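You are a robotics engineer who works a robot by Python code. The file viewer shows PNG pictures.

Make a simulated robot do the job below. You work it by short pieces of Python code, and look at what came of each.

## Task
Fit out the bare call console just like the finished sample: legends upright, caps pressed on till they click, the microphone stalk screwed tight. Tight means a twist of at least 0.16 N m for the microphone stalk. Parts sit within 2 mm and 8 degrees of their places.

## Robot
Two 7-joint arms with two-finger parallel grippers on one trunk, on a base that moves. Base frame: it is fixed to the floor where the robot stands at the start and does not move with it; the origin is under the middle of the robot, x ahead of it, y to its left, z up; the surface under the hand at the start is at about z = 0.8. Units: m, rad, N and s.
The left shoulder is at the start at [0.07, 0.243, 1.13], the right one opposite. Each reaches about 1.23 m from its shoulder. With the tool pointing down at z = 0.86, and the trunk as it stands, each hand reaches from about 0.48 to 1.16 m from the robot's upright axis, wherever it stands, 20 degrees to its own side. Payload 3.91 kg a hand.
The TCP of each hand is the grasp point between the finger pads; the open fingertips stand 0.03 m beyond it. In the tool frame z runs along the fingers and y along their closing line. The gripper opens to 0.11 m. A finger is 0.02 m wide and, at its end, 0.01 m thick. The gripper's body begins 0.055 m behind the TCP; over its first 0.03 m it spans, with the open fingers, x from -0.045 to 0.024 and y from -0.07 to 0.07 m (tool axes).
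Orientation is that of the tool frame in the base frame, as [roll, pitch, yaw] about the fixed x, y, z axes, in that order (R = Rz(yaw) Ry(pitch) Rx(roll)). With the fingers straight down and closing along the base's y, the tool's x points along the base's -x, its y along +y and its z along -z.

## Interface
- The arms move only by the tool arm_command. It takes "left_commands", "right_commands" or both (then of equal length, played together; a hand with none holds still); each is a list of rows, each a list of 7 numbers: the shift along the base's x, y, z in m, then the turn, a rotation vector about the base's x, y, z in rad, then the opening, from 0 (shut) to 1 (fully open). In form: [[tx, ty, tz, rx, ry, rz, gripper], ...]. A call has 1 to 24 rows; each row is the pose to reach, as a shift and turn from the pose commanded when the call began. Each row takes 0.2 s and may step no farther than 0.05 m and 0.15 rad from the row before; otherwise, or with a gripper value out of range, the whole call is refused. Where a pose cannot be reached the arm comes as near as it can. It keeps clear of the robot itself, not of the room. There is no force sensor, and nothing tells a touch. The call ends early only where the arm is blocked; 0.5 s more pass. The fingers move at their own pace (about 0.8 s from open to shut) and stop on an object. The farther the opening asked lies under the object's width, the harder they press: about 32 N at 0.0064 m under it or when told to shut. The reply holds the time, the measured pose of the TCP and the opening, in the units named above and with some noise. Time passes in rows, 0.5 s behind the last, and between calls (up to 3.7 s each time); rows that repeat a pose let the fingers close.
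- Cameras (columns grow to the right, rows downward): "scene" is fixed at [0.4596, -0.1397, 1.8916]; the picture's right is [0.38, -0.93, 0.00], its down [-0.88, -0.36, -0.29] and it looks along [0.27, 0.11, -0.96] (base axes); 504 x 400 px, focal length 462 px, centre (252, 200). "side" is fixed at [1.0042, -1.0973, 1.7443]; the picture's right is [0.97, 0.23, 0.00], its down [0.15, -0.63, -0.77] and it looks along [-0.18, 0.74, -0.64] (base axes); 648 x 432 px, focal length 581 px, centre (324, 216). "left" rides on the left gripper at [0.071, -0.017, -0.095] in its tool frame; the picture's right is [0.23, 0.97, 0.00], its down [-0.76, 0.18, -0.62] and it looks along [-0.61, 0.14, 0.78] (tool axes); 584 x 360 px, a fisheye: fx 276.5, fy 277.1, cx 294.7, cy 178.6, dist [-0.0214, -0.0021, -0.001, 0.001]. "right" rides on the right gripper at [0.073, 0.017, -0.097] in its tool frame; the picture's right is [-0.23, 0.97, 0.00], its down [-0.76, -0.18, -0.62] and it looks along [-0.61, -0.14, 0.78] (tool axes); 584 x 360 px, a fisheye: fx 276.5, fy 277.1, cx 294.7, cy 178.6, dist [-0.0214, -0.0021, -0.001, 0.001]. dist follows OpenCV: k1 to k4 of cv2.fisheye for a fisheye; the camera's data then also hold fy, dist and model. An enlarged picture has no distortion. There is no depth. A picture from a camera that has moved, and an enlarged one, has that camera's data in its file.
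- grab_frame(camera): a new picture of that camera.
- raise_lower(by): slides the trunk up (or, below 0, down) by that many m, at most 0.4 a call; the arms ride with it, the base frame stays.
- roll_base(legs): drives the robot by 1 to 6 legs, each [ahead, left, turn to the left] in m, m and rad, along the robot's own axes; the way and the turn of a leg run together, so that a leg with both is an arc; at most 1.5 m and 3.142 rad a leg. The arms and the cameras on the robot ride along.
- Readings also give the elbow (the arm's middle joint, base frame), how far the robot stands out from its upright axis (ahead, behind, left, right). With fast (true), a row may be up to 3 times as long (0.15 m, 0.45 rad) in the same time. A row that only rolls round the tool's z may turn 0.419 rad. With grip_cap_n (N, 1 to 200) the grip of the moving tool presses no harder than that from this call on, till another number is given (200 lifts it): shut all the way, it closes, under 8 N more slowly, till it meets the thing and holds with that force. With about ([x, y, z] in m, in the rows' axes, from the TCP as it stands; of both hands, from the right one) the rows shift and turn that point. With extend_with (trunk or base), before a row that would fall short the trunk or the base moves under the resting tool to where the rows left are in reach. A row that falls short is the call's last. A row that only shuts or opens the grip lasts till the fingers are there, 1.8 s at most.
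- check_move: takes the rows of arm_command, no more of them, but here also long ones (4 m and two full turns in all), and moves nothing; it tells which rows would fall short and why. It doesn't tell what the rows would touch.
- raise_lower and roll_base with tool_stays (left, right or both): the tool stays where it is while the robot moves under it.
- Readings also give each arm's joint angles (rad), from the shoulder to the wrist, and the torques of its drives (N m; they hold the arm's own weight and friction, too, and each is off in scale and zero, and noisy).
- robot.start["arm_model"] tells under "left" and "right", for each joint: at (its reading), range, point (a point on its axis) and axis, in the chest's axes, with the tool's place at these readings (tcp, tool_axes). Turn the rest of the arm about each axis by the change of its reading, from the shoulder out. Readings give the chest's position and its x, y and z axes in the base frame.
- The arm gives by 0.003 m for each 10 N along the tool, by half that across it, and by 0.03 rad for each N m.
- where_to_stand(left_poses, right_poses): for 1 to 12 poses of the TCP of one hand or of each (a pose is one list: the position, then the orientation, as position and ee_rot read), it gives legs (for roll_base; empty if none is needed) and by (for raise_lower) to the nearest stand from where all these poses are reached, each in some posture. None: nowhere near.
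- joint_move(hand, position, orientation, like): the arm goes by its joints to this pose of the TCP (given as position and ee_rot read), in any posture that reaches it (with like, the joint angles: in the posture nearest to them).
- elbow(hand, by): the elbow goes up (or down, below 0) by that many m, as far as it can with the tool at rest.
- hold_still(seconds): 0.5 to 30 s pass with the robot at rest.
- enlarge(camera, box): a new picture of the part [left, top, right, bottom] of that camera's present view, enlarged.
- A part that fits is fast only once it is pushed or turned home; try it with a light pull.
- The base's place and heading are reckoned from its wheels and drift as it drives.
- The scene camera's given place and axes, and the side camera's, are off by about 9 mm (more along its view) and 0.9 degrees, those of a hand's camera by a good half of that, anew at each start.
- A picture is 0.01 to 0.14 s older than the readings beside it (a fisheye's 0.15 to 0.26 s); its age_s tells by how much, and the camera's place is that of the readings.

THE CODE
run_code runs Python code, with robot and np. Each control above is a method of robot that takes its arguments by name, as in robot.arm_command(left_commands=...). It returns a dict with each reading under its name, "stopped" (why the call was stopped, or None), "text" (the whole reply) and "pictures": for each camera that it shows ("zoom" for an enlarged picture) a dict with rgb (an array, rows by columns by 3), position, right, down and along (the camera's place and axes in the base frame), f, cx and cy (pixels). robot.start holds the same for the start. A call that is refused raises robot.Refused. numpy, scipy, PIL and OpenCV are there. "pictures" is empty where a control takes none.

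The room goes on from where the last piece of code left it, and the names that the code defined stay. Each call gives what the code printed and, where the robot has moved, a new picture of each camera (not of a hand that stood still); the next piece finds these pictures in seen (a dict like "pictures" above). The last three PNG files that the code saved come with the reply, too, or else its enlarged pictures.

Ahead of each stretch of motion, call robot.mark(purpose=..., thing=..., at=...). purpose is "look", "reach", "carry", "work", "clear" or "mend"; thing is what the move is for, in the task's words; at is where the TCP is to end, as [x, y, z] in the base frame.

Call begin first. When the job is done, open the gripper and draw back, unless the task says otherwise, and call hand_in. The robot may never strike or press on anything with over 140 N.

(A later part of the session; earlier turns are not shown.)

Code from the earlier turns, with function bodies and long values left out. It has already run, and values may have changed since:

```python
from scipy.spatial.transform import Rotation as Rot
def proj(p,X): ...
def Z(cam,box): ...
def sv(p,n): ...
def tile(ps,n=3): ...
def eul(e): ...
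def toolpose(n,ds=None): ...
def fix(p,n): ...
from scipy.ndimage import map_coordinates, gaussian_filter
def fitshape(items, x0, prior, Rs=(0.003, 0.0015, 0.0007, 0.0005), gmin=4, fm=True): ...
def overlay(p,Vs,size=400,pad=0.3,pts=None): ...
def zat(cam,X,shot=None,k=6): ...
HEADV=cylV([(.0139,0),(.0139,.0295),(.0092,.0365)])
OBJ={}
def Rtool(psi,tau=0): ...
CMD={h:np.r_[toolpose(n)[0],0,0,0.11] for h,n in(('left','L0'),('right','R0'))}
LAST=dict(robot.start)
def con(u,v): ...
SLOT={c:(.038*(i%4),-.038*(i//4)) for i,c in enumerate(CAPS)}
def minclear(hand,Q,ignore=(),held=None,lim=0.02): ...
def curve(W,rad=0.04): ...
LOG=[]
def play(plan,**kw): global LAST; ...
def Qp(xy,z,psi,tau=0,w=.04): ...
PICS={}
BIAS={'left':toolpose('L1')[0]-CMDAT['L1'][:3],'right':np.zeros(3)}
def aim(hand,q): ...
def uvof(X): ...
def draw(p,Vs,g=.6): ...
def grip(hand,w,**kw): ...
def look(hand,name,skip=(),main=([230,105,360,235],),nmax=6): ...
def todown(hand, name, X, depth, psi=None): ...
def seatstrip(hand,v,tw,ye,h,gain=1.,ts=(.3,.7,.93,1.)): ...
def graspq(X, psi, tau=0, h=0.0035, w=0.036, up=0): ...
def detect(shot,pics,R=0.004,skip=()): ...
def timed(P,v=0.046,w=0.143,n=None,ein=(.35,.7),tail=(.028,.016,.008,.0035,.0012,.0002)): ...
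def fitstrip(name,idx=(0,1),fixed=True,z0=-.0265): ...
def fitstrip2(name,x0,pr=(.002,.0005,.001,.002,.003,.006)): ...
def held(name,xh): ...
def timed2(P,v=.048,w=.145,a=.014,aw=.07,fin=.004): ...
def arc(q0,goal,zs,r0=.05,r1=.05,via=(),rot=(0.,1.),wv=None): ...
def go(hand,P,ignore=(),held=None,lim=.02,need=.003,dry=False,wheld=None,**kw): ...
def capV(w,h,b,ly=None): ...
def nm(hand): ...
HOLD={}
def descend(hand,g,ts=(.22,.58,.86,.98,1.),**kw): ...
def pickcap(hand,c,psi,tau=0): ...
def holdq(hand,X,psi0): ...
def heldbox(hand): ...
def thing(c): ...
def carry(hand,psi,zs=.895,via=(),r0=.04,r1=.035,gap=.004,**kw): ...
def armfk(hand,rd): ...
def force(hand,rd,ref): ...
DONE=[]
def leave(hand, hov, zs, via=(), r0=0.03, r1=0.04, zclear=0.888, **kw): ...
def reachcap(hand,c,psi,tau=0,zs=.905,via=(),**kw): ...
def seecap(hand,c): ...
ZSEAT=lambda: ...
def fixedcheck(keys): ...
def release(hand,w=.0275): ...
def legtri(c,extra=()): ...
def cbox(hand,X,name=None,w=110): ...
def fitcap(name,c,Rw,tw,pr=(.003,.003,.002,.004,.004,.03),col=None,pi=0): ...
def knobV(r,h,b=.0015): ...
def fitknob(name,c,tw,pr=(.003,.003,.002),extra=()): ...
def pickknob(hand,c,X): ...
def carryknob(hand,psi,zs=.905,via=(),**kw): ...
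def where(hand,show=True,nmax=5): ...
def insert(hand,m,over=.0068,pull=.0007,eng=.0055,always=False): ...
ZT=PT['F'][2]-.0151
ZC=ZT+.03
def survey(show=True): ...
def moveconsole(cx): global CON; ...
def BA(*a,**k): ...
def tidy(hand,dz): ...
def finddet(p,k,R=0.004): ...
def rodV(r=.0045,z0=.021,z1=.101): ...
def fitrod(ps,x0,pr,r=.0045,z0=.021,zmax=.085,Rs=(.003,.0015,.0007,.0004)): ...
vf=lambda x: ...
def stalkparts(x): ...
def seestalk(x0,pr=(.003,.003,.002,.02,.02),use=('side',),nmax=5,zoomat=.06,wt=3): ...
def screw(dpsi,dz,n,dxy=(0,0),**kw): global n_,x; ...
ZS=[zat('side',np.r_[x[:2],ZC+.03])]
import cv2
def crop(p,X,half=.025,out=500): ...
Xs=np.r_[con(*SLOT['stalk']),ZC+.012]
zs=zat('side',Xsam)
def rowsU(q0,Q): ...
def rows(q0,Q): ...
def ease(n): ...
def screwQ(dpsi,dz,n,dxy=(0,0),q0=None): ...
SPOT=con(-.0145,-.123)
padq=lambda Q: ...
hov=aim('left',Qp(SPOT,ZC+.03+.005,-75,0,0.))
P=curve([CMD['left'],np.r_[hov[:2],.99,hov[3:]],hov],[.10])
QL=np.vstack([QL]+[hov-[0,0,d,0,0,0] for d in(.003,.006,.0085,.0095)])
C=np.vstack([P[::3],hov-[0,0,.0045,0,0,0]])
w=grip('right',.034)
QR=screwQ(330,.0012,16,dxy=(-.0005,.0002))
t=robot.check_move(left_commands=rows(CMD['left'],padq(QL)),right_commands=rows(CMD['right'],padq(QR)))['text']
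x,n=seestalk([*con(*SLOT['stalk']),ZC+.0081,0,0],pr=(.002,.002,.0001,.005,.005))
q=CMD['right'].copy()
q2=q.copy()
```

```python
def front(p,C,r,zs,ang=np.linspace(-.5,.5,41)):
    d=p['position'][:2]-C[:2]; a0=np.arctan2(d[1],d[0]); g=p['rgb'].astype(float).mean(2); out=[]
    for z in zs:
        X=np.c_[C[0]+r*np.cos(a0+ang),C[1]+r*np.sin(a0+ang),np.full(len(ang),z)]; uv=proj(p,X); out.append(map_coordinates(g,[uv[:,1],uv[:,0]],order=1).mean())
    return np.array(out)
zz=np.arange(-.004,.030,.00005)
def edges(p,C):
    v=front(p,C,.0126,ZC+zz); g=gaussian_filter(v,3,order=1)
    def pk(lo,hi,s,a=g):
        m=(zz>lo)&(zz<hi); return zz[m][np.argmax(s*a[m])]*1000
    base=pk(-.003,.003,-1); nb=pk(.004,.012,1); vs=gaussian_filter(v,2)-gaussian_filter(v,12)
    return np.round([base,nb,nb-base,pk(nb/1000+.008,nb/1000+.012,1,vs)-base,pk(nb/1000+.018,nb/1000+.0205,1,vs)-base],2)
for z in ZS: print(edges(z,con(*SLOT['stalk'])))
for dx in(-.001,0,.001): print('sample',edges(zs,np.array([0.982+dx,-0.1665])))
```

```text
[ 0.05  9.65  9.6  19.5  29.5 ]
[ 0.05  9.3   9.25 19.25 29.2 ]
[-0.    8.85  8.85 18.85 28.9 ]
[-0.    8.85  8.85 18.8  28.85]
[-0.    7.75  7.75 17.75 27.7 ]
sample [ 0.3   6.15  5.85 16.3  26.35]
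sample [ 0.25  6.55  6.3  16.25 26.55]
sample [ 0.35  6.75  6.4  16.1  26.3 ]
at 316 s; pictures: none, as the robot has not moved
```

```python
def regrip(back,dz,dxy,n=16):
    w=grip('right',.030); assert w>.027,w
    play({'right':screwQ(back,dz,n,dxy=dxy)})
def closeon(dxy=(0,0)):
    if np.linalg.norm(dxy)>0:
        q=CMD['right'].copy(); q[:2]+=dxy; q2=q.copy(); q2[5]=.007; play({'right':np.array([q,q2,q2,q2])})
    else: grip('right',.007)
    assert .014<LAST['right_grip_width']<.017
def centre():
    # offset of the tool from the stalk's axis, by the readings (calibrated against the hand camera)
    return con(*SLOT['stalk'])-(np.array(LAST['right_position'][:2])+[-.0002,.0008])
robot.mark(purpose='work',thing='microphone stalk',at=[0.716,0.1179,0.943])
regrip(330,.0007,(-.0006,-.0003))
x,n=seestalk([*con(*SLOT['stalk']),ZC+.00775,0,0],pr=(.002,.002,.0001,.005,.005)); e=x[:2]-toolpose(n)[0][:2]; print('off',e*1000,centre()*1000)
closeon(.7*e if np.linalg.norm(e)>.0012 else (0,0))
screw(-330,-.0016,16,dxy=(.0005,.0003))
ZS.append(zat('side',np.r_[con(*SLOT['stalk']),ZC+.03])); cx,za,zb=survey(False); print(edges(ZS[-1],con(*SLOT['stalk'])))
sv(np.hstack([crop(z,Xs) for z in ZS[-2:]]),'a.png')
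```

```text
t 316.1 right n 1 cmd [0.7176 0.1176 0.9424] -264.0 err [-0.5  1.1  1.2] [-4.   0.2 -2.9] w 0.0299
t 319.7 right n 16 cmd [0.717  0.1173 0.9431] 66.0 err [-1.7  0.1  1.2] [-4.2 -2.1  3.7] w 0.0299
R214 marks 2@ 4@ T@ C@ B@ TALK@ P@ G@ K@ R@ A@ 3@ | bad ['kb@'] rms 0.67
R214 seen-cmd [-1.42  0.95  1.97] [ -2.4  -2.  -57.7] pic-cmd [-1.43 -0.57  2.2 ] rd-cmd [-1.72  0.15  1.23]
nut [0.716  0.1177 0.8373] tilt [-1.7033 -0.5154] 240 0.33 | in tool: collar [ 0.0822 -0.4471  5.2381] nut [  0.077   -0.2785 107.7379]
   off uv [0.0748 0.0498] nut above seat 1.7383933176554673
off [ 0.4227 -0.4658] [ 0.8572 -0.4057]
t 320.5 right n 1 cmd [0.717  0.1173 0.9431] 66.0 err [-1.2 -0.8  2.2] [-5.1 -1.7  3.7] w 0.015
t 324.1 right n 16 cmd [0.7175 0.1176 0.9415] -264.0 err [-1.1 -0.6  2.8] [-2.1  0.4 -4.9] w 0.015
j7 2.882 tq [51.45, -3.88, 16.76, 0.5, -0.03, -0.52, 0.05] force [ 0.4 -4.5  6.1]
console shift mm [-0.     -0.0413] deg -0.025056982394167968 rms 0.08037555700901683
[-0.05  6.65  6.7  16.55 26.55]
at 324 s; pictures: scene, side, a.png
```

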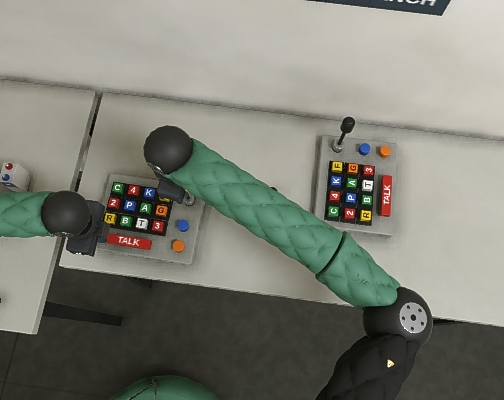

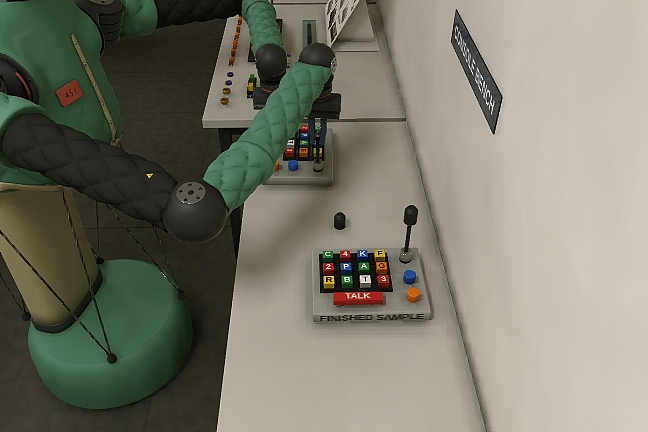

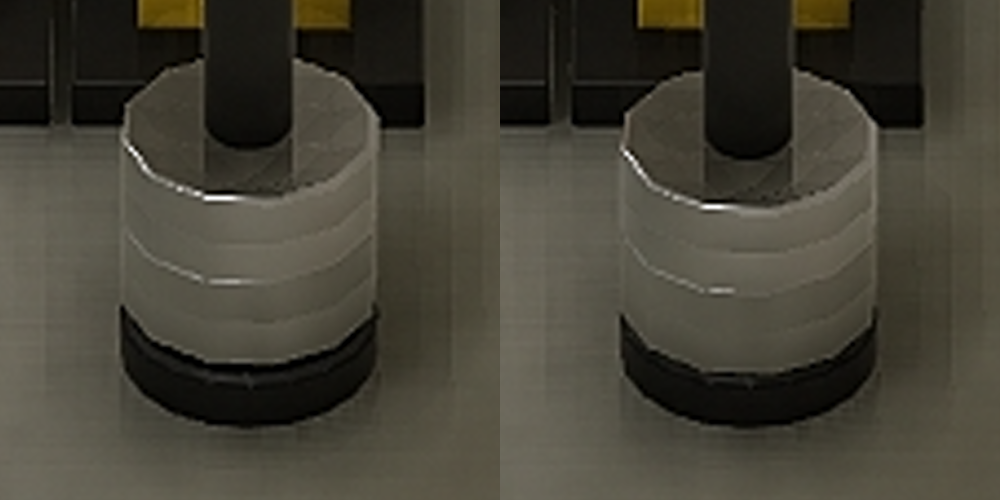

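```python
def phase(p,C,z,skip=None):
    # angle of the 12-sided nut's top outline, mod 30 deg
    g=gaussian_filter(p['rgb'].astype(float).mean(2),1.); th=np.radians(np.arange(0,360,1.5)); best=[]
    def sc(ph,dx,dy,R):
        r=R*np.cos(np.pi/12)/np.cos((th-ph)%(np.pi/6)-np.pi/12)
        def at(r): uv=proj(p,np.c_[C[0]+dx+r*np.cos(th),C[1]+dy+r*np.sin(th),np.full(len(th),z)]); return map_coordinates(g,[uv[:,1],uv[:,0]],order=1)
        return np.minimum(np.abs(at(r+.00015)-at(r-.00015)),25).mean()
    from scipy.optimize import minimize
    for ph in np.radians(np.arange(0,30,5)):
      for d0 in((0,0),(.4,0),(-.4,0),(0,.4),(0,-.4)):
        r=minimize(lambda v:-sc(v[0]*.1,v[1]*1e-3,v[2]*1e-3,v[3]*1e-3),[ph*10,*d0,12.8],method='Powell',bounds=[(-3,9),(-1.2,1.2),(-1.2,1.2),(12.3,13.3)],options={'xtol':.02,'ftol':1e-3}); best.append((r.fun,np.degrees(r.x[0]*.1)%30,*r.x[1:]))
    return np.round(min(best),2)
HP=[]
def nutpic():
    X=np.r_[con(*SLOT['stalk']),ZC+.0263]; p=Z('right',[245,50,345,130]); HP.append(p); s=zat('side',X); ZS.append(s)
    print('side phase',phase(s,X[:2],X[2]),'edges',edges(s,X[:2]))
nutpic()
robot.mark(purpose='work',thing='microphone stalk',at=[0.716,0.1179,0.942])
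regrip(300,.0007,(-.0003,-.0002),n=14)
x,n=seestalk([*con(*SLOT['stalk']),ZC+.0066,0,0],pr=(.002,.002,.0001,.005,.005)); e=x[:2]-toolpose(n)[0][:2]; print('off',e*1000,centre()*1000)
closeon(.7*e if np.linalg.norm(e)>.0012 else (0,0)); print(LAST['right_joint torques']); nutpic()
screw(-100,-.0009,6); nutpic(); cx,za,zb=survey(False)
sv(np.vstack([np.hstack([crop(z,Xs) for z in ZS[-3:]]),np.hstack([cv2.resize(np.ascontiguousarray(p['rgb']),(500,400)) for p in HP[-3:]])]),'a.png')
```

```text
side phase [-8.58 26.37  0.06  0.61 12.62] edges [-0.05  6.65  6.7  16.55 26.55]
t 324.9 right n 1 cmd [0.7175 0.1176 0.9415] -264.0 err [-1.7  0.6  0.4] [-3.3  2.3  3.1] w 0.0299
t 328.0 right n 14 cmd [0.7172 0.1174 0.9422] 36.0 err [-1.2  1.   0.5] [-1.3  2.8  0.3] w 0.0299
R215 marks F@ 2@ 4@ T@ C@ B@ P@ G@ K@ R@ A@ 3@ | bad [] rms 0.66
R215 seen-cmd [-1.45  1.42  0.49] [ -2.    2.6 -61.2] pic-cmd [-2.23  1.76  1.24] rd-cmd [-1.22  1.05  0.53]
nut [0.716  0.1178 0.8361] tilt [-0.611  -2.3581] 226 0.42 | in tool: collar [ 0.4637 -0.7622  4.0194] nut [ -0.0431  -0.9283 106.518 ]
   off uv [-0.0016  0.0634] nut above seat 0.5839364838881086
off [ 0.2493 -0.9622] [ 0.1572 -1.4057]
t 328.6 right n 1 cmd [0.7172 0.1174 0.9422] 36.0 err [-0.3  0.7  1.7] [-3.6  2.3  0.3] w 0.0151
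[54.67, -2.53, 18.03, 1.29, 0.34, -0.05, -0.09]
side phase [-8.5  23.52 -0.39  0.7  12.49] edges [-0.05  6.65  6.7  16.55 26.55]
t 330.2 right n 6 cmd [0.7172 0.1174 0.9413] -64.0 err [-0.5  0.7  2.4] [-0.2  2.8  4.4] w 0.0154
j7 -0.611 tq [55.23, -0.81, 18.8, 0.9, 0.13, 0.24, 0.23] force [1.6 0.1 1. ]
side phase [-8.98  2.43 -0.03  0.24 12.57] edges [-0.05  6.3   6.35 16.25 26.35]
console shift mm [-0.048  -0.0421] deg -0.009546491524500893 rms 0.09569608315869256
at 330 s; pictures: scene, right, side, a.png
```

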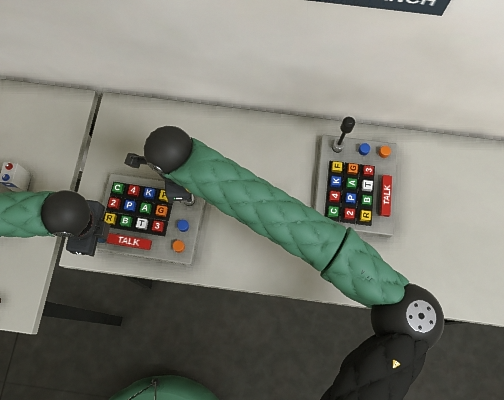

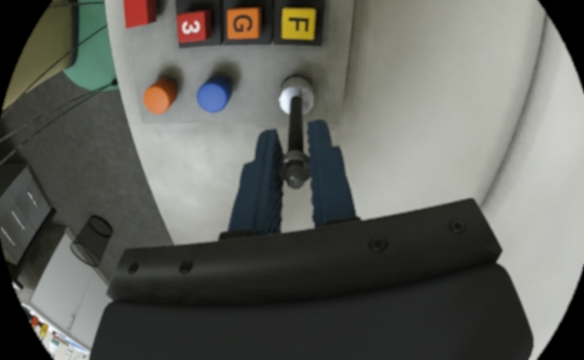

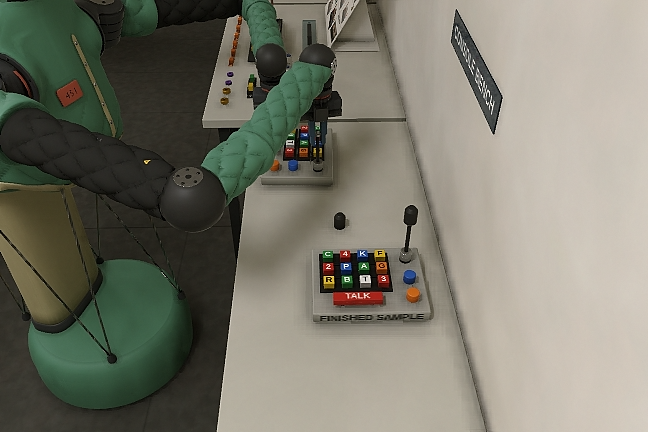

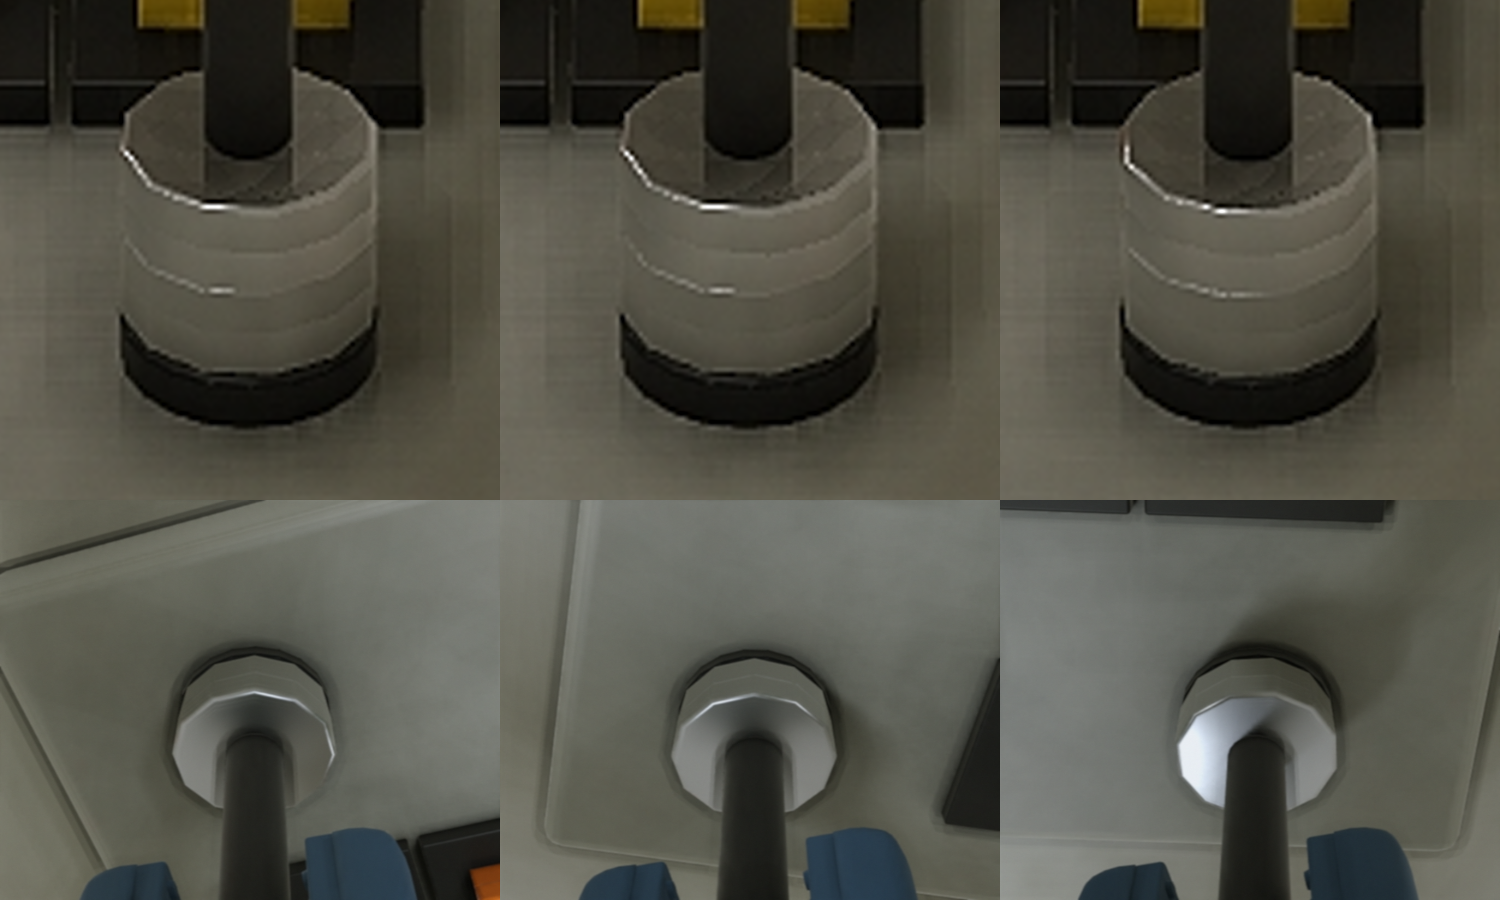

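```python
screw(-24,-.0002,3); nutpic(); cx,za,zb=survey(False)
sv(np.vstack([np.hstack([crop(z,Xs) for z in ZS[-3:]]),np.hstack([cv2.resize(np.ascontiguousarray(p['rgb']),(500,400)) for p in HP[-3:]])]),'a.png')
T_=[]
for i in range(12):
    r=robot.grab_frame(camera='side'); T_.append([r['t'],r['right_joint torques'][6],r['right_joint angles'][6],r['right_ee_rot'][2]] if 'right_joint torques' in r else [0,0,0,0])
print(np.array(T_))
```

```text
t 331.2 right n 3 cmd [0.7172 0.1174 0.9411] -88.0 err [-0.3  0.2  2.6] [0.8 5.6 6.3] w 0.0154
j7 -0.194 tq [56.66, -1.55, 20.22, 0.18, -0.18, 0.1, 0.02] force [-0.  -0.9 -1.1]
side phase [-9.01  1.12 -0.02  0.25 12.54] edges [-0.05  6.25  6.3  16.25 26.35]
console shift mm [-0.03   -0.0564] deg -0.004762807959721728 rms 0.08218933785390788
[[0 0 0 0]
 [0 0 0 0]
 [0 0 0 0]
 [0 0 0 0]
 [0 0 0 0]
 [0 0 0 0]
 [0 0 0 0]
 [0 0 0 0]
 [0 0 0 0]
 [0 0 0 0]
 [0 0 0 0]
 [0 0 0 0]]
at 331 s; pictures: scene, right, side, a.png
```

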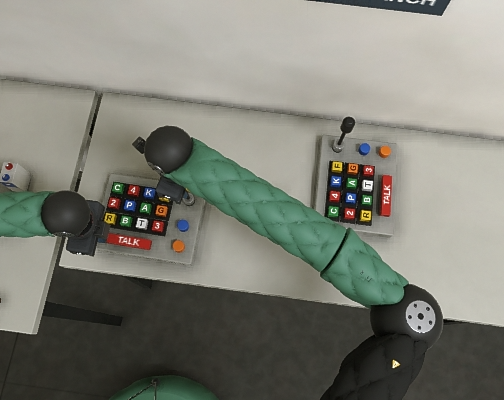

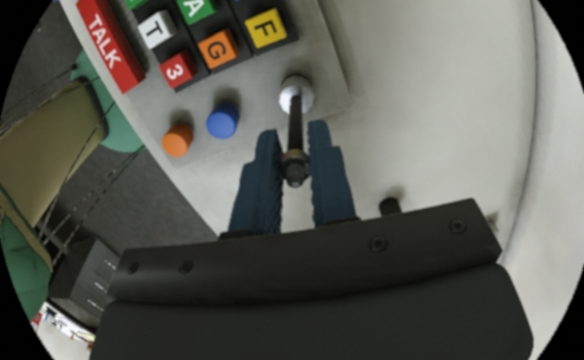

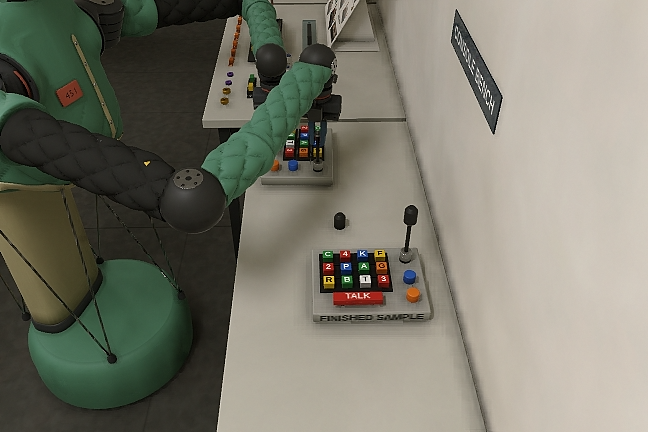

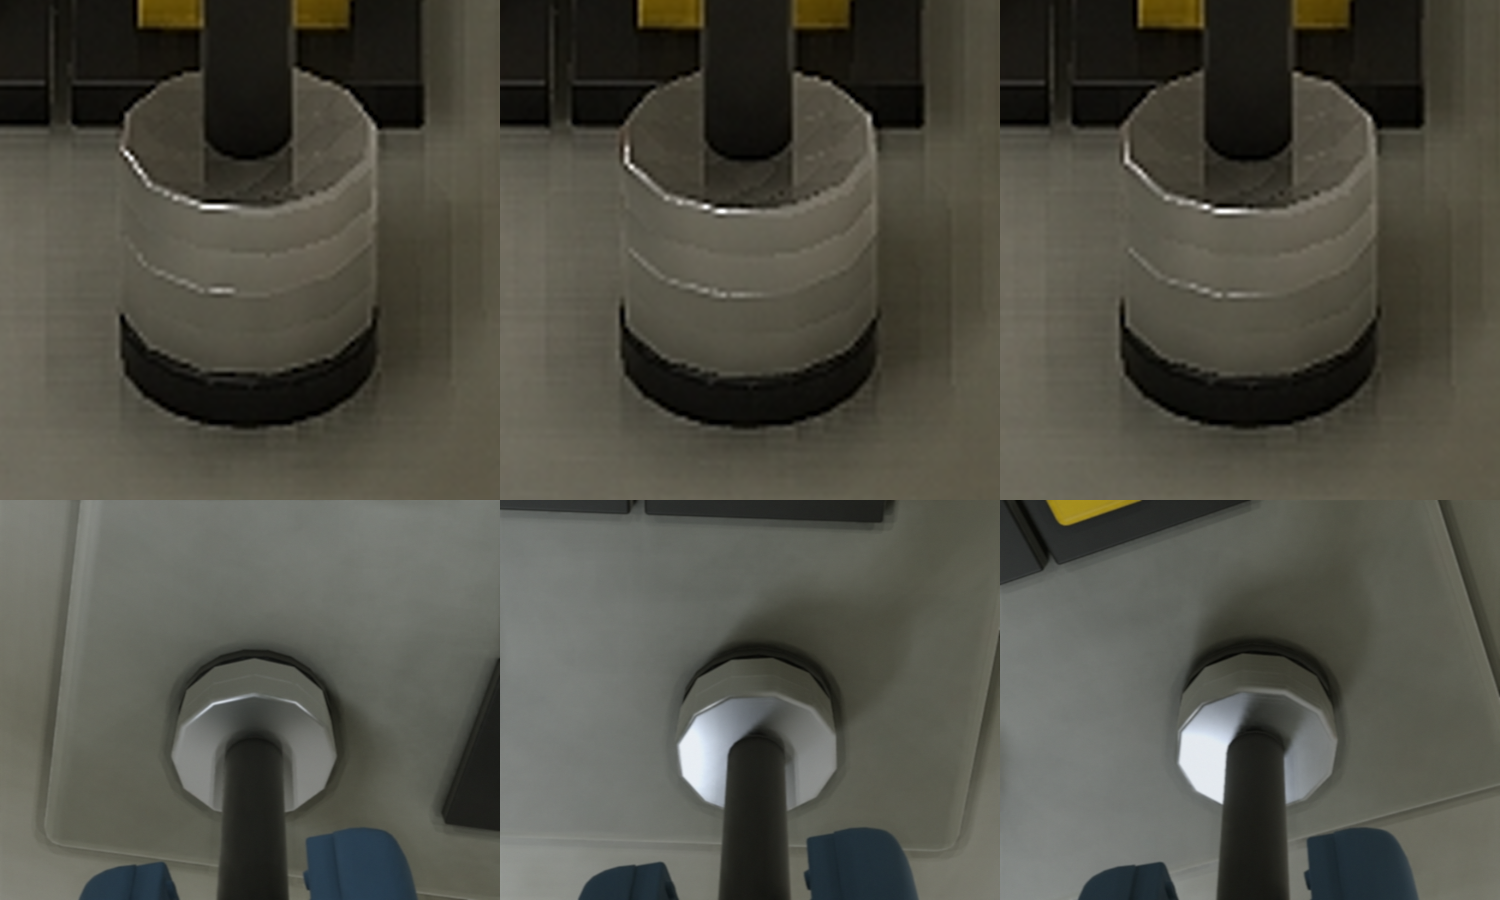

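```python
print(LAST['text'][:1500])
T_=[]
for i in range(6):
    r=robot.hold_still(seconds=.5); LAST=r
    er=Rot.from_matrix(eul(r['right_ee_rot'])@Rtool(*CMD['right'][3:5]).T).as_rotvec()*1000
    T_.append([r['t'],r['right_joint torques'][6],r['right_joint angles'][6],er[2],r['right_grip_width']*1000])
print(np.round(np.array(T_),3))
# history of the right wrist: torque and yaw error against the direction of the last turn
H=[]
for (c0,_),(c1,r) in zip(LOG,LOG[1:]):
    d=c1['right'][3]-c0['right'][3]
    if abs(d)>.05 and abs(c1['right'][4])<1e-6:
        er=Rot.from_matrix(eul(r['right_ee_rot'])@Rtool(*c1['right'][3:5]).T).as_rotvec()*1000; H.append([r['t'],np.degrees(d),r['right_joint torques'][6],er[2]])
print(np.round(np.array(H),2))
```

```text
t: 331.2
left_position: [0.5538, 0.2705, 0.8599]
left_ee_rot: [3.139, 0.002, 1.829]
left_grip_width: 0.0
left_joint angles: [1.192, 1.124, -1.321, 2.328, 1.379, -1.611, -0.131]
left_joint torques: [25.08, 6.99, 10.55, 4.86, 0.72, 0.24, -0.13]
left_elbow: [0.3212, 0.7146, 1.0399]
right_position: [0.7169, 0.1176, 0.9437]
right_ee_rot: [-3.136, -0.001, 1.612]
right_grip_width: 0.0154
right_joint angles: [1.489, 0.307, -1.457, 1.733, -1.637, 1.669, -0.194]
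right_joint torques: [56.66, -1.55, 20.22, 0.18, -0.18, 0.1, 0.02]
right_elbow: [0.5971, -0.3726, 1.0937]
right joints allow a turn about the tool's z of: [3.142, -2.793]
trunk travel left (down, up): [-0.575, 0.365]
robot x, y, heading: [-0.002, 0.0002, -0.0]
stands out: [0.774, 0.27, 0.8, 0.441]
chest position: [0.0098, 0.0039, 1.1296]
chest axes: [[1.0, -0.0001, -0.0086], [0.0001, 1.0, -0.0027], [0.0086, 0.0027, 1.0]]
[[331.7     0.2    -0.194   6.3    15.1  ]
 [332.2    -0.04   -0.194   6.3    15.1  ]
 [332.7     0.     -0.194   6.3    15.1  ]
 [333.2     0.08   -0.194   6.3    15.1  ]
 [333.7     0.14   -0.194   6.3    15.1  ]
 [334.2     0.06   -0.192   6.3    15.1  ]]
[[  35.4    18.14   -0.1    -5.01]
 [  43.3   -95.32   -0.22    1.83]
 [ 196.9    89.09   -0.02    0.98]
 [ 206.7     7.41   -0.01   -0.43]
 [ 213.7    -7.64   -0.12    1.91]
 [ 223.7    26.54   -0.04    0.69]
 [ 230.3   -26.78   -0.11    0.12]
 [ 240.    -43.02   -0.05    2.76]
 [ 245.6    43.06    0.04   -1.68]
 [ 256.9  -129.26   -0.14    3.22]
 [ 262.8   -50.74   -0.11   -3.27]
 [ 274.2    67.04   -0.02    3.73]
 [ 280.9    23.1     0.     -2.43]
 [ 291.     61.9    -0.04    4.21]
 [ 297.3    81.     -0.13   -2.32]
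 [ 302.6  -100.     -0.2    -0.18]
 [ 304.1  -110.      0.      2.68]
 [ 306.2  -120.     -0.1     5.07]
 [ 310.7   330.     -0.03    2.68]
 [ 315.5  -330.      0.02   -1.92]
 [ 319.7   330.      0.06    3.68]
 [ 324.1  -330.      0.05   -4.92]
 [ 328.    300.      0.08    0.27]
 [ 330.2  -100.      0.23    4.42]
 [ 331.2   -24.      0.02    6.3 ]]
at 334 s; pictures: scene, side
```

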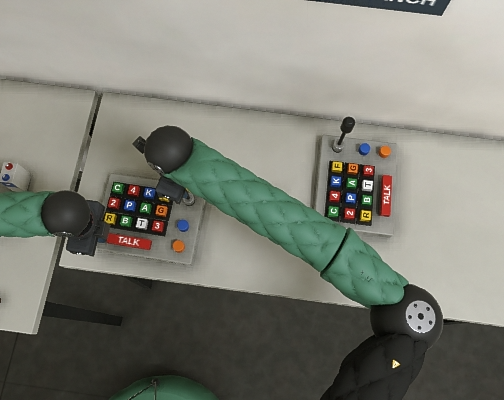

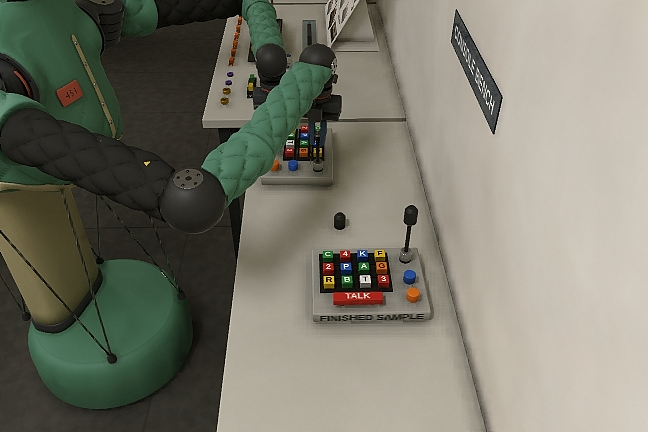

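```python
out=[]
for i,(c,r) in enumerate(LOG):
    for h in('left','right'):
        if h in c and h+'_position' in r:
            e=(np.array(r[h+'_position'])-c[h][:3])[2]*1000
            if e>4.5 and r[h+'_grip_width']>.005:
                j=max(k for k in range(i) if abs((np.array(LOG[k][1][h+'_position'])-LOG[k][0][h][:3])[2])<.0028)
                out.append((r['t'],h,round(e,1),r[h+'_grip_width'],round(c[h][5],4),force(h,r,LOG[j][1])[2]))
for o in out: print(o)
```

```text
(58.9, 'left', np.float64(6.0), 0.0214, np.float64(0.013), np.float64(13.1))
(60.1, 'left', np.float64(9.4), 0.0214, np.float64(0.013), np.float64(23.3))
(74.6, 'left', np.float64(7.2), 0.0209, np.float64(0.013), np.float64(16.8))
(90.0, 'left', np.float64(7.6), 0.0213, np.float64(0.013), np.float64(11.5))
(105.2, 'left', np.float64(8.0), 0.0208, np.float64(0.013), np.float64(12.7))
(121.9, 'left', np.float64(8.5), 0.0212, np.float64(0.013), np.float64(20.8))
(136.9, 'right', np.float64(5.0), 0.037, np.float64(0.036), np.float64(-1.4))
(137.7, 'left', np.float64(5.7), 0.021, np.float64(0.013), np.float64(16.9))
(137.7, 'right', np.float64(5.0), 0.037, np.float64(0.036), np.float64(0.6))
(138.5, 'right', np.float64(4.7), 0.037, np.float64(0.036), np.float64(-0.5))
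(139.8, 'right', np.float64(4.8), 0.037, np.float64(0.036), np.float64(-0.4))
(153.9, 'left', np.float64(12.3), 0.0211, np.float64(0.013), np.float64(25.4))
(168.7, 'left', np.float64(9.3), 0.0211, np.float64(0.013), np.float64(13.8))
(183.7, 'left', np.float64(8.3), 0.0244, np.float64(0.017), np.float64(17.4))
(200.7, 'right', np.float64(10.3), 0.0213, np.float64(0.013), np.float64(15.1))
(217.5, 'right', np.float64(9.0), 0.021, np.float64(0.013), np.float64(16.2))
(234.2, 'right', np.float64(8.6), 0.0213, np.float64(0.013), np.float64(12.2))
(249.4, 'right', np.float64(6.9), 0.0215, np.float64(0.013), np.float64(12.6))
(266.8, 'right', np.float64(8.4), 0.0213, np.float64(0.013), np.float64(13.0))
(285.1, 'right', np.float64(10.4), 0.0248, np.float64(0.017), np.float64(15.5))
at 334 s; pictures: none, as the robot has not moved
```

```python
ref=dict(LAST); pa=Z('right',[255,135,335,195])
robot.mark(purpose='work',thing='microphone stalk',at=[0.716,0.1179,0.9425])
QT=CMD['right'].copy()
descend('right',QT-[0,0,.0115,0,0,0],ts=(.3,.6,.88,1.)); print('force',force('right',LAST,ref),'z moved',(LAST['right_position'][2]-ref['right_position'][2])*1000)
pb=Z('right',[255,135,335,195]); sv(np.hstack([pa['rgb'],pb['rgb']]),'a.png'); print(LAST['right_joint torques'],ref['right_joint torques'])
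```

```text
t 335.4 right n 4 cmd [0.7172 0.1174 0.9296] -88.0 err [-1.1  1.4 11.1] [1.9 1.7 1.3] w 0.0151
force [-1.1 -3.6 22.4] z moved -3.0000000000000027
[41.13, -1.29, 8.77, 0.27, -0.2, -0.65, 0.02] [57.66, -0.36, 19.39, 0.35, 0.0, 0.05, 0.06]
at 335 s; pictures: scene, side, a.png
```

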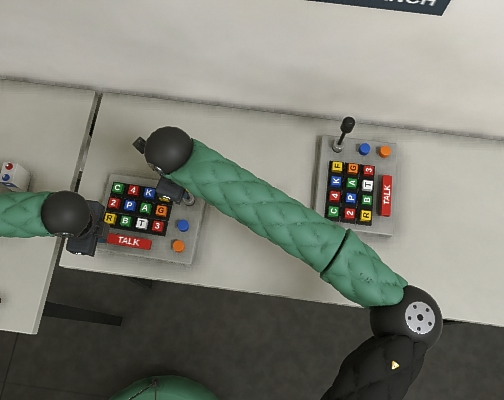

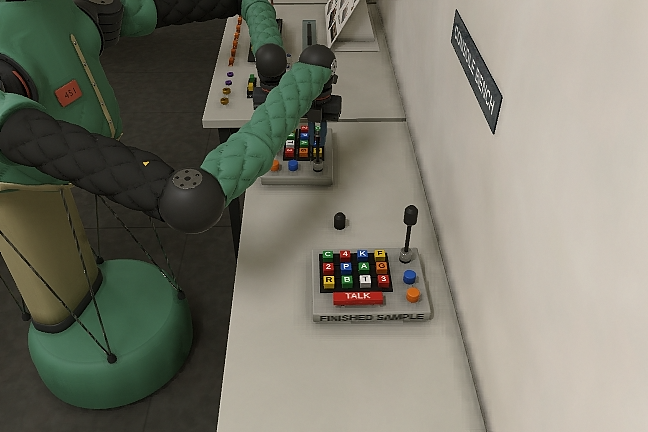

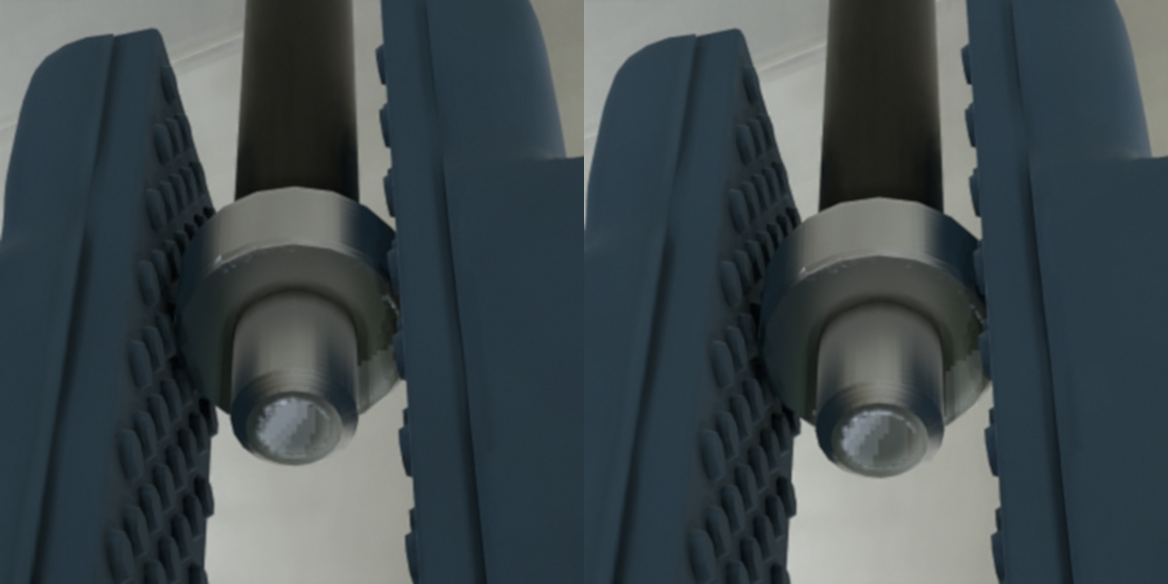

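```python
print(np.unique(np.round(np.c_[np.hypot(HEADV[:,0],HEADV[:,1]),HEADV[:,2]],4),axis=0))
X0=OBJ['head']['pose'][:3].copy(); ps=[zat(c,X0+[0,0,.018]) for c in('scene','side')]
vf=lambda x:HEADV+X0+x
xh,inf=fitshape([(p,vf,'k') for p in ps],np.zeros(3),(.003,.003,.0005),(.003,.001,.0005,.0003)); print(xh*1000,inf['n'],inf['med'])
sv(tile([overlay(p,[vf(xh)],584) for p in ps],2),'a.png')
```

```text
[[0.0092 0.0365]
 [0.0139 0.    ]
 [0.0139 0.0295]]
[0.2985 0.3099 0.023 ] 80 0.23
at 335 s; pictures: a.png
```

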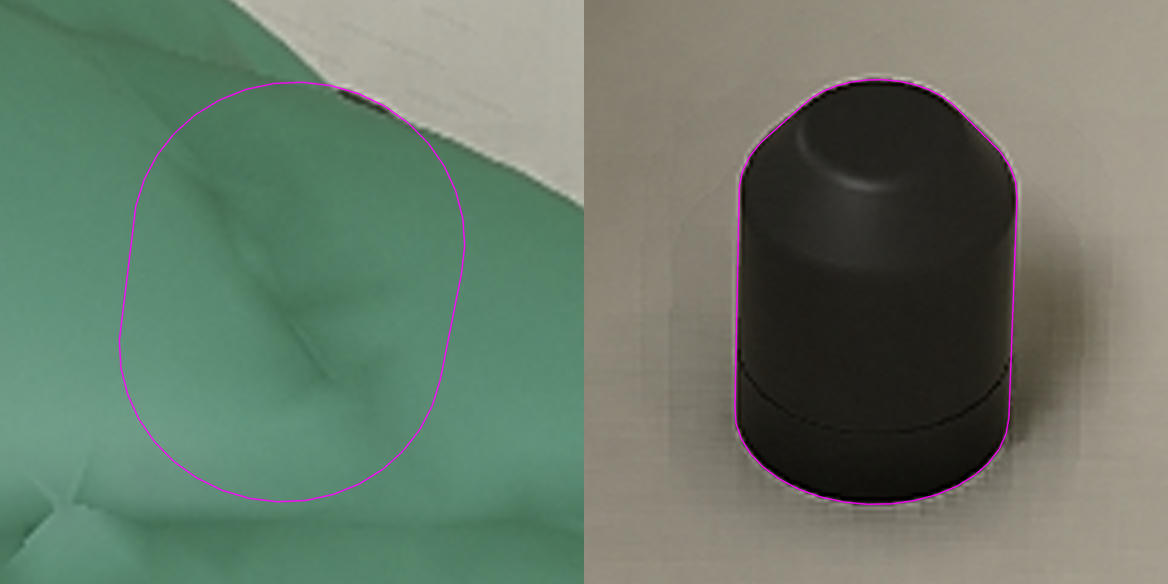

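```python
XH=X0+[.0002,.0002,0]; OBJ['head']['pose'][:3]=XH
OBJ['stalk']['pose']=np.array([*con(*SLOT['stalk']),ZC+.0062,0])
q1=CMD['right'].copy(); q1[2]=.9402; q1[5]=.046
g=aim('right',graspq([XH[0],XH[1],ZT],-88,0,.004,.046)); print(g)
PR=curve([q1,q1+[.003,-.06,.003,0,0,0],np.r_[g[:2],.925,g[3:]],g],[.03,.055]); QR=timed2(PR)
C=np.vstack([PR[::2],PR[-1:]]); C[:,:3]+=BIAS['right']; print(len(QR),minclear('right',C,lim=.03))
l0=CMD['left'].copy(); l2=Qp((.53,.43),1.01,-60,0,.06); l1=l0.copy(); l1[2]=.96
PL=curve([l0,l1,l2],[.06]); QL=timed2(PL)
C=PL[::2].copy(); C[:,:3]+=BIAS['left']; print(len(QL),minclear('left',C[3:],lim=.03))
n_=max(len(QL),len(QR)); print(robot.check_move(left_commands=rows(CMD['left'],padq(QL)),right_commands=rows(CMD['right'],padq(QR)))['text'])
print(np.round(QR,3))
```

```text
[ 0.8138 -0.0579  0.832  -1.5359  0.      0.046 ]
11 {'stalk': (14.7, 'finger', 0), 'head': (9.1, 'tip', 63)}
10 {'R': (20.5, 'finger', 0), 'TALK': (10.7, 'finger', 0), 'st2': (18.7, 'tip', 0), 'console': (5.0, 'tip', 0), 'posts': (24.8, 'tip', 0)}
every row is in reach
[[ 0.718  0.108  0.941 -1.536  0.     0.046]
 [ 0.719  0.084  0.942 -1.536  0.     0.046]
 [ 0.729  0.049  0.941 -1.536  0.     0.046]
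 [ 0.754  0.016  0.937 -1.536  0.     0.046]
 [ 0.781 -0.018  0.931 -1.536  0.     0.046]
 [ 0.8   -0.041  0.92  -1.536  0.     0.046]
 [ 0.811 -0.054  0.898 -1.536  0.     0.046]
 [ 0.814 -0.058  0.867 -1.536  0.     0.046]
 [ 0.814 -0.058  0.846 -1.536  0.     0.046]
 [ 0.814 -0.058  0.836 -1.536  0.     0.046]
 [ 0.814 -0.058  0.832 -1.536  0.     0.046]]
at 335 s; pictures: scene, side
```

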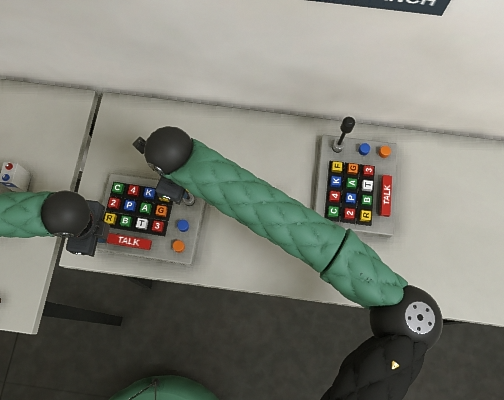

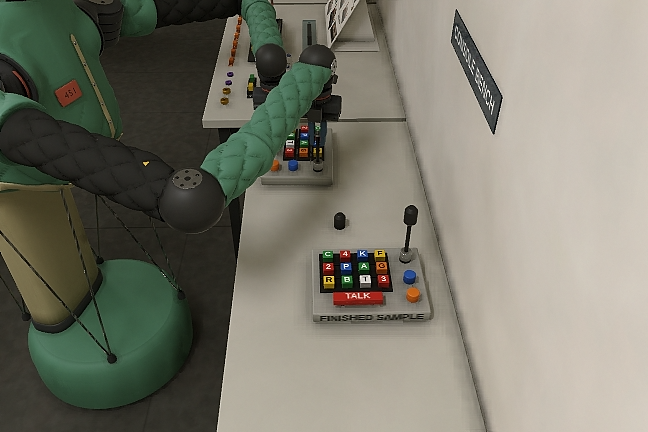

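```python
robot.mark(purpose='clear',thing='microphone stalk',at=q1[:3].tolist())
qq=q1.copy(); qq[5]=.007; descend('right',qq,ts=(.35,.8,1.))
w=grip('right',.046); assert w>.043,w
HOLD.pop('right'); DONE.append('stalk'); nutpic()
robot.mark(purpose='reach',thing='microphone head',at=(g[:3]+BIAS['right']).tolist())
play({'left':QL,'right':QR})
def fithead(name,X,pr=(.003,.003,.002),extra=(),Rw=np.eye(3)):
    p=fix(PICS[name][0],name); vf=lambda x:HEADV@Rw.T+X+x
    x,inf=fitshape([(q,vf,'k') for q in(p,)+tuple(extra)],np.zeros(3),pr,(.0025,.001,.0005,.0003)); return X+x,inf,tile([draw(p,[vf(x)],.8)]+[overlay(q,[vf(x)],584) for q in extra],1+len(extra))
n=nm('right'); look('right',n,main=[cbox('right',XH+[0,0,.018],w=130)],nmax=4)
Xh,inf,im=fithead(n,XH); t,R=toolpose(n); print((Xh-XH)*1000,inf['n'],inf['med'],'in tool',(Xh-t)@R*1000); sv(im,'a.png')
cx,za,zb=survey(False)
```

```text
t 336.1 right n 3 cmd [0.7172 0.1174 0.9402] -88.0 err [-1.   1.4  0.3] [1.9 2.7 1.3] w 0.0146
t 336.8 right n 1 cmd [0.7172 0.1174 0.9402] -88.0 err [0.7 0.3 1.3] [0.8 5.6 1.3] w 0.0457
side phase [-9.14  1.5  -0.    0.23 12.56] edges [-0.05  6.25  6.3  16.25 26.3 ]
t 339.9 left n 11 cmd [0.53 0.43 1.01] -60.0 err [-1.4  1.3  0.1] [-2.8  4.8 -3.4] w 0.0598
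t 339.9 right n 11 cmd [ 0.8138 -0.0579  0.832 ] -88.0 err [-1.7  0.2  0.9] [0.8 5.6 1.3] w 0.0457
R216 no marks
R216 seen-cmd [-1.17  0.22  2.26] [0.4 4.4 0.4] pic-cmd [-0.62  0.2   3.58] rd-cmd [-1.73  0.24  0.94]
[-0.238  -0.7185 -0.8778] 171 0.54 in tool [-0.5364 -0.5263 35.5622]
console shift mm [-0.0533 -0.03  ] deg -0.007558363905903793 rms 0.08965049163260627
at 340 s; pictures: scene, right, left, side, a.png
```

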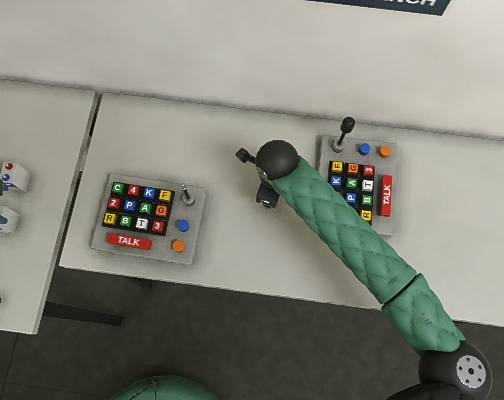

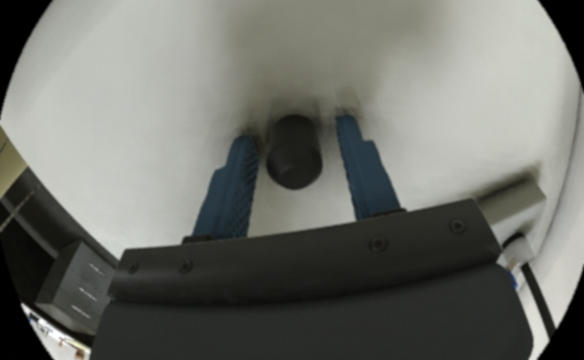

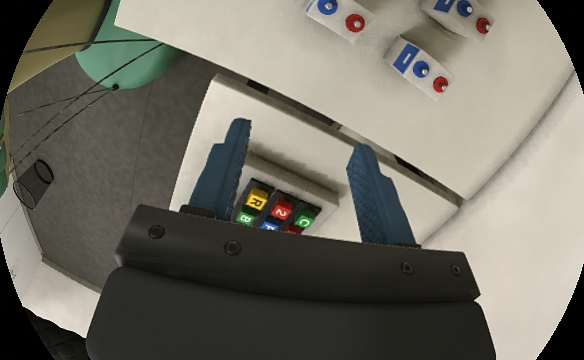

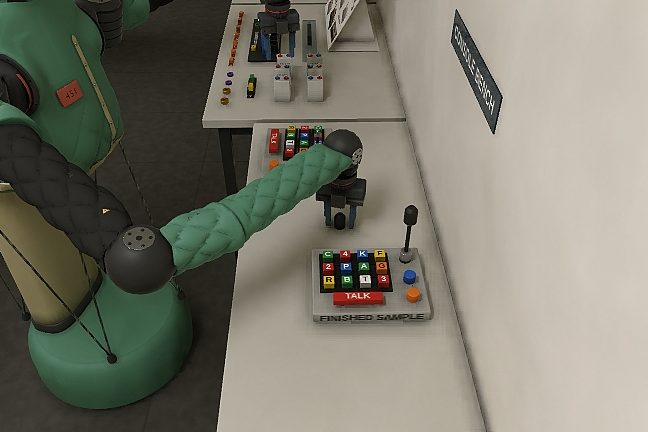

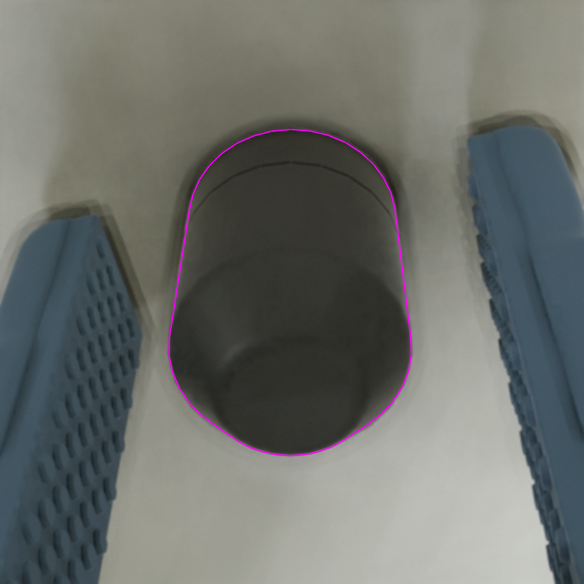

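```python
w=grip('right',.019); assert .025<w<.030,w
n=nm('right'); look('right',n,main=[cbox('right',XH+[0,0,.018],w=130)],nmax=4)
Xh,inf,im=fithead(n,XH); t,R=toolpose(n); print((Xh-XH)*1000,inf['n'],inf['med'],'in tool',(Xh-t)@R*1000)
HOLD['right']={'c':'head','R':R.T,'t':(Xh-t)@R,'pick':n}
Xb=np.r_[con(*SLOT['stalk']),ZC+.0062]; fx=[zat(c,Xb+[0,0,.06]) for c in('scene','side')]
xs,inf,_=fitrod(fx,[*Xb,0,0],(.001,.001,.0001,.01,.01),.0043,.020,zmax=.095,Rs=(.002,.001,.0005)); print('stalk',xs,(uvof(xs)-SLOT['stalk'])*1000,inf['n'],inf['med'])
sv(tile([im]+[overlay(q,stalkparts(xs),584) for q in fx],3),'a.png')
sv(np.hstack([crop(fx[1],Xb+[0,0,.108],.02),crop(zat('side',[0.982,-0.1665,.945]),[0.982,-0.1665,.945],.02)]),'b.png')
```

```text
t 341.2 right n 1 cmd [ 0.8138 -0.0579  0.832 ] -88.0 err [-1.6  0.2  1.2] [ 1.  -0.6  1.3] w 0.0269
R217 no marks
R217 seen-cmd [-1.43  0.41  1.83] [ 1.1 -0.7  1.7] pic-cmd [-1.23  0.58  2.43] rd-cmd [-1.63  0.24  1.24]
[ 0.0834 -0.776  -1.4706] 105 0.48 in tool [-0.8251 -0.1415 35.7265]
stalk [ 0.7158  0.1177  0.8358 -0.0005  0.0014] [ 0.0424 -0.1311] 58 0.4
at 341 s; pictures: scene, right, side, a.png, b.png
```

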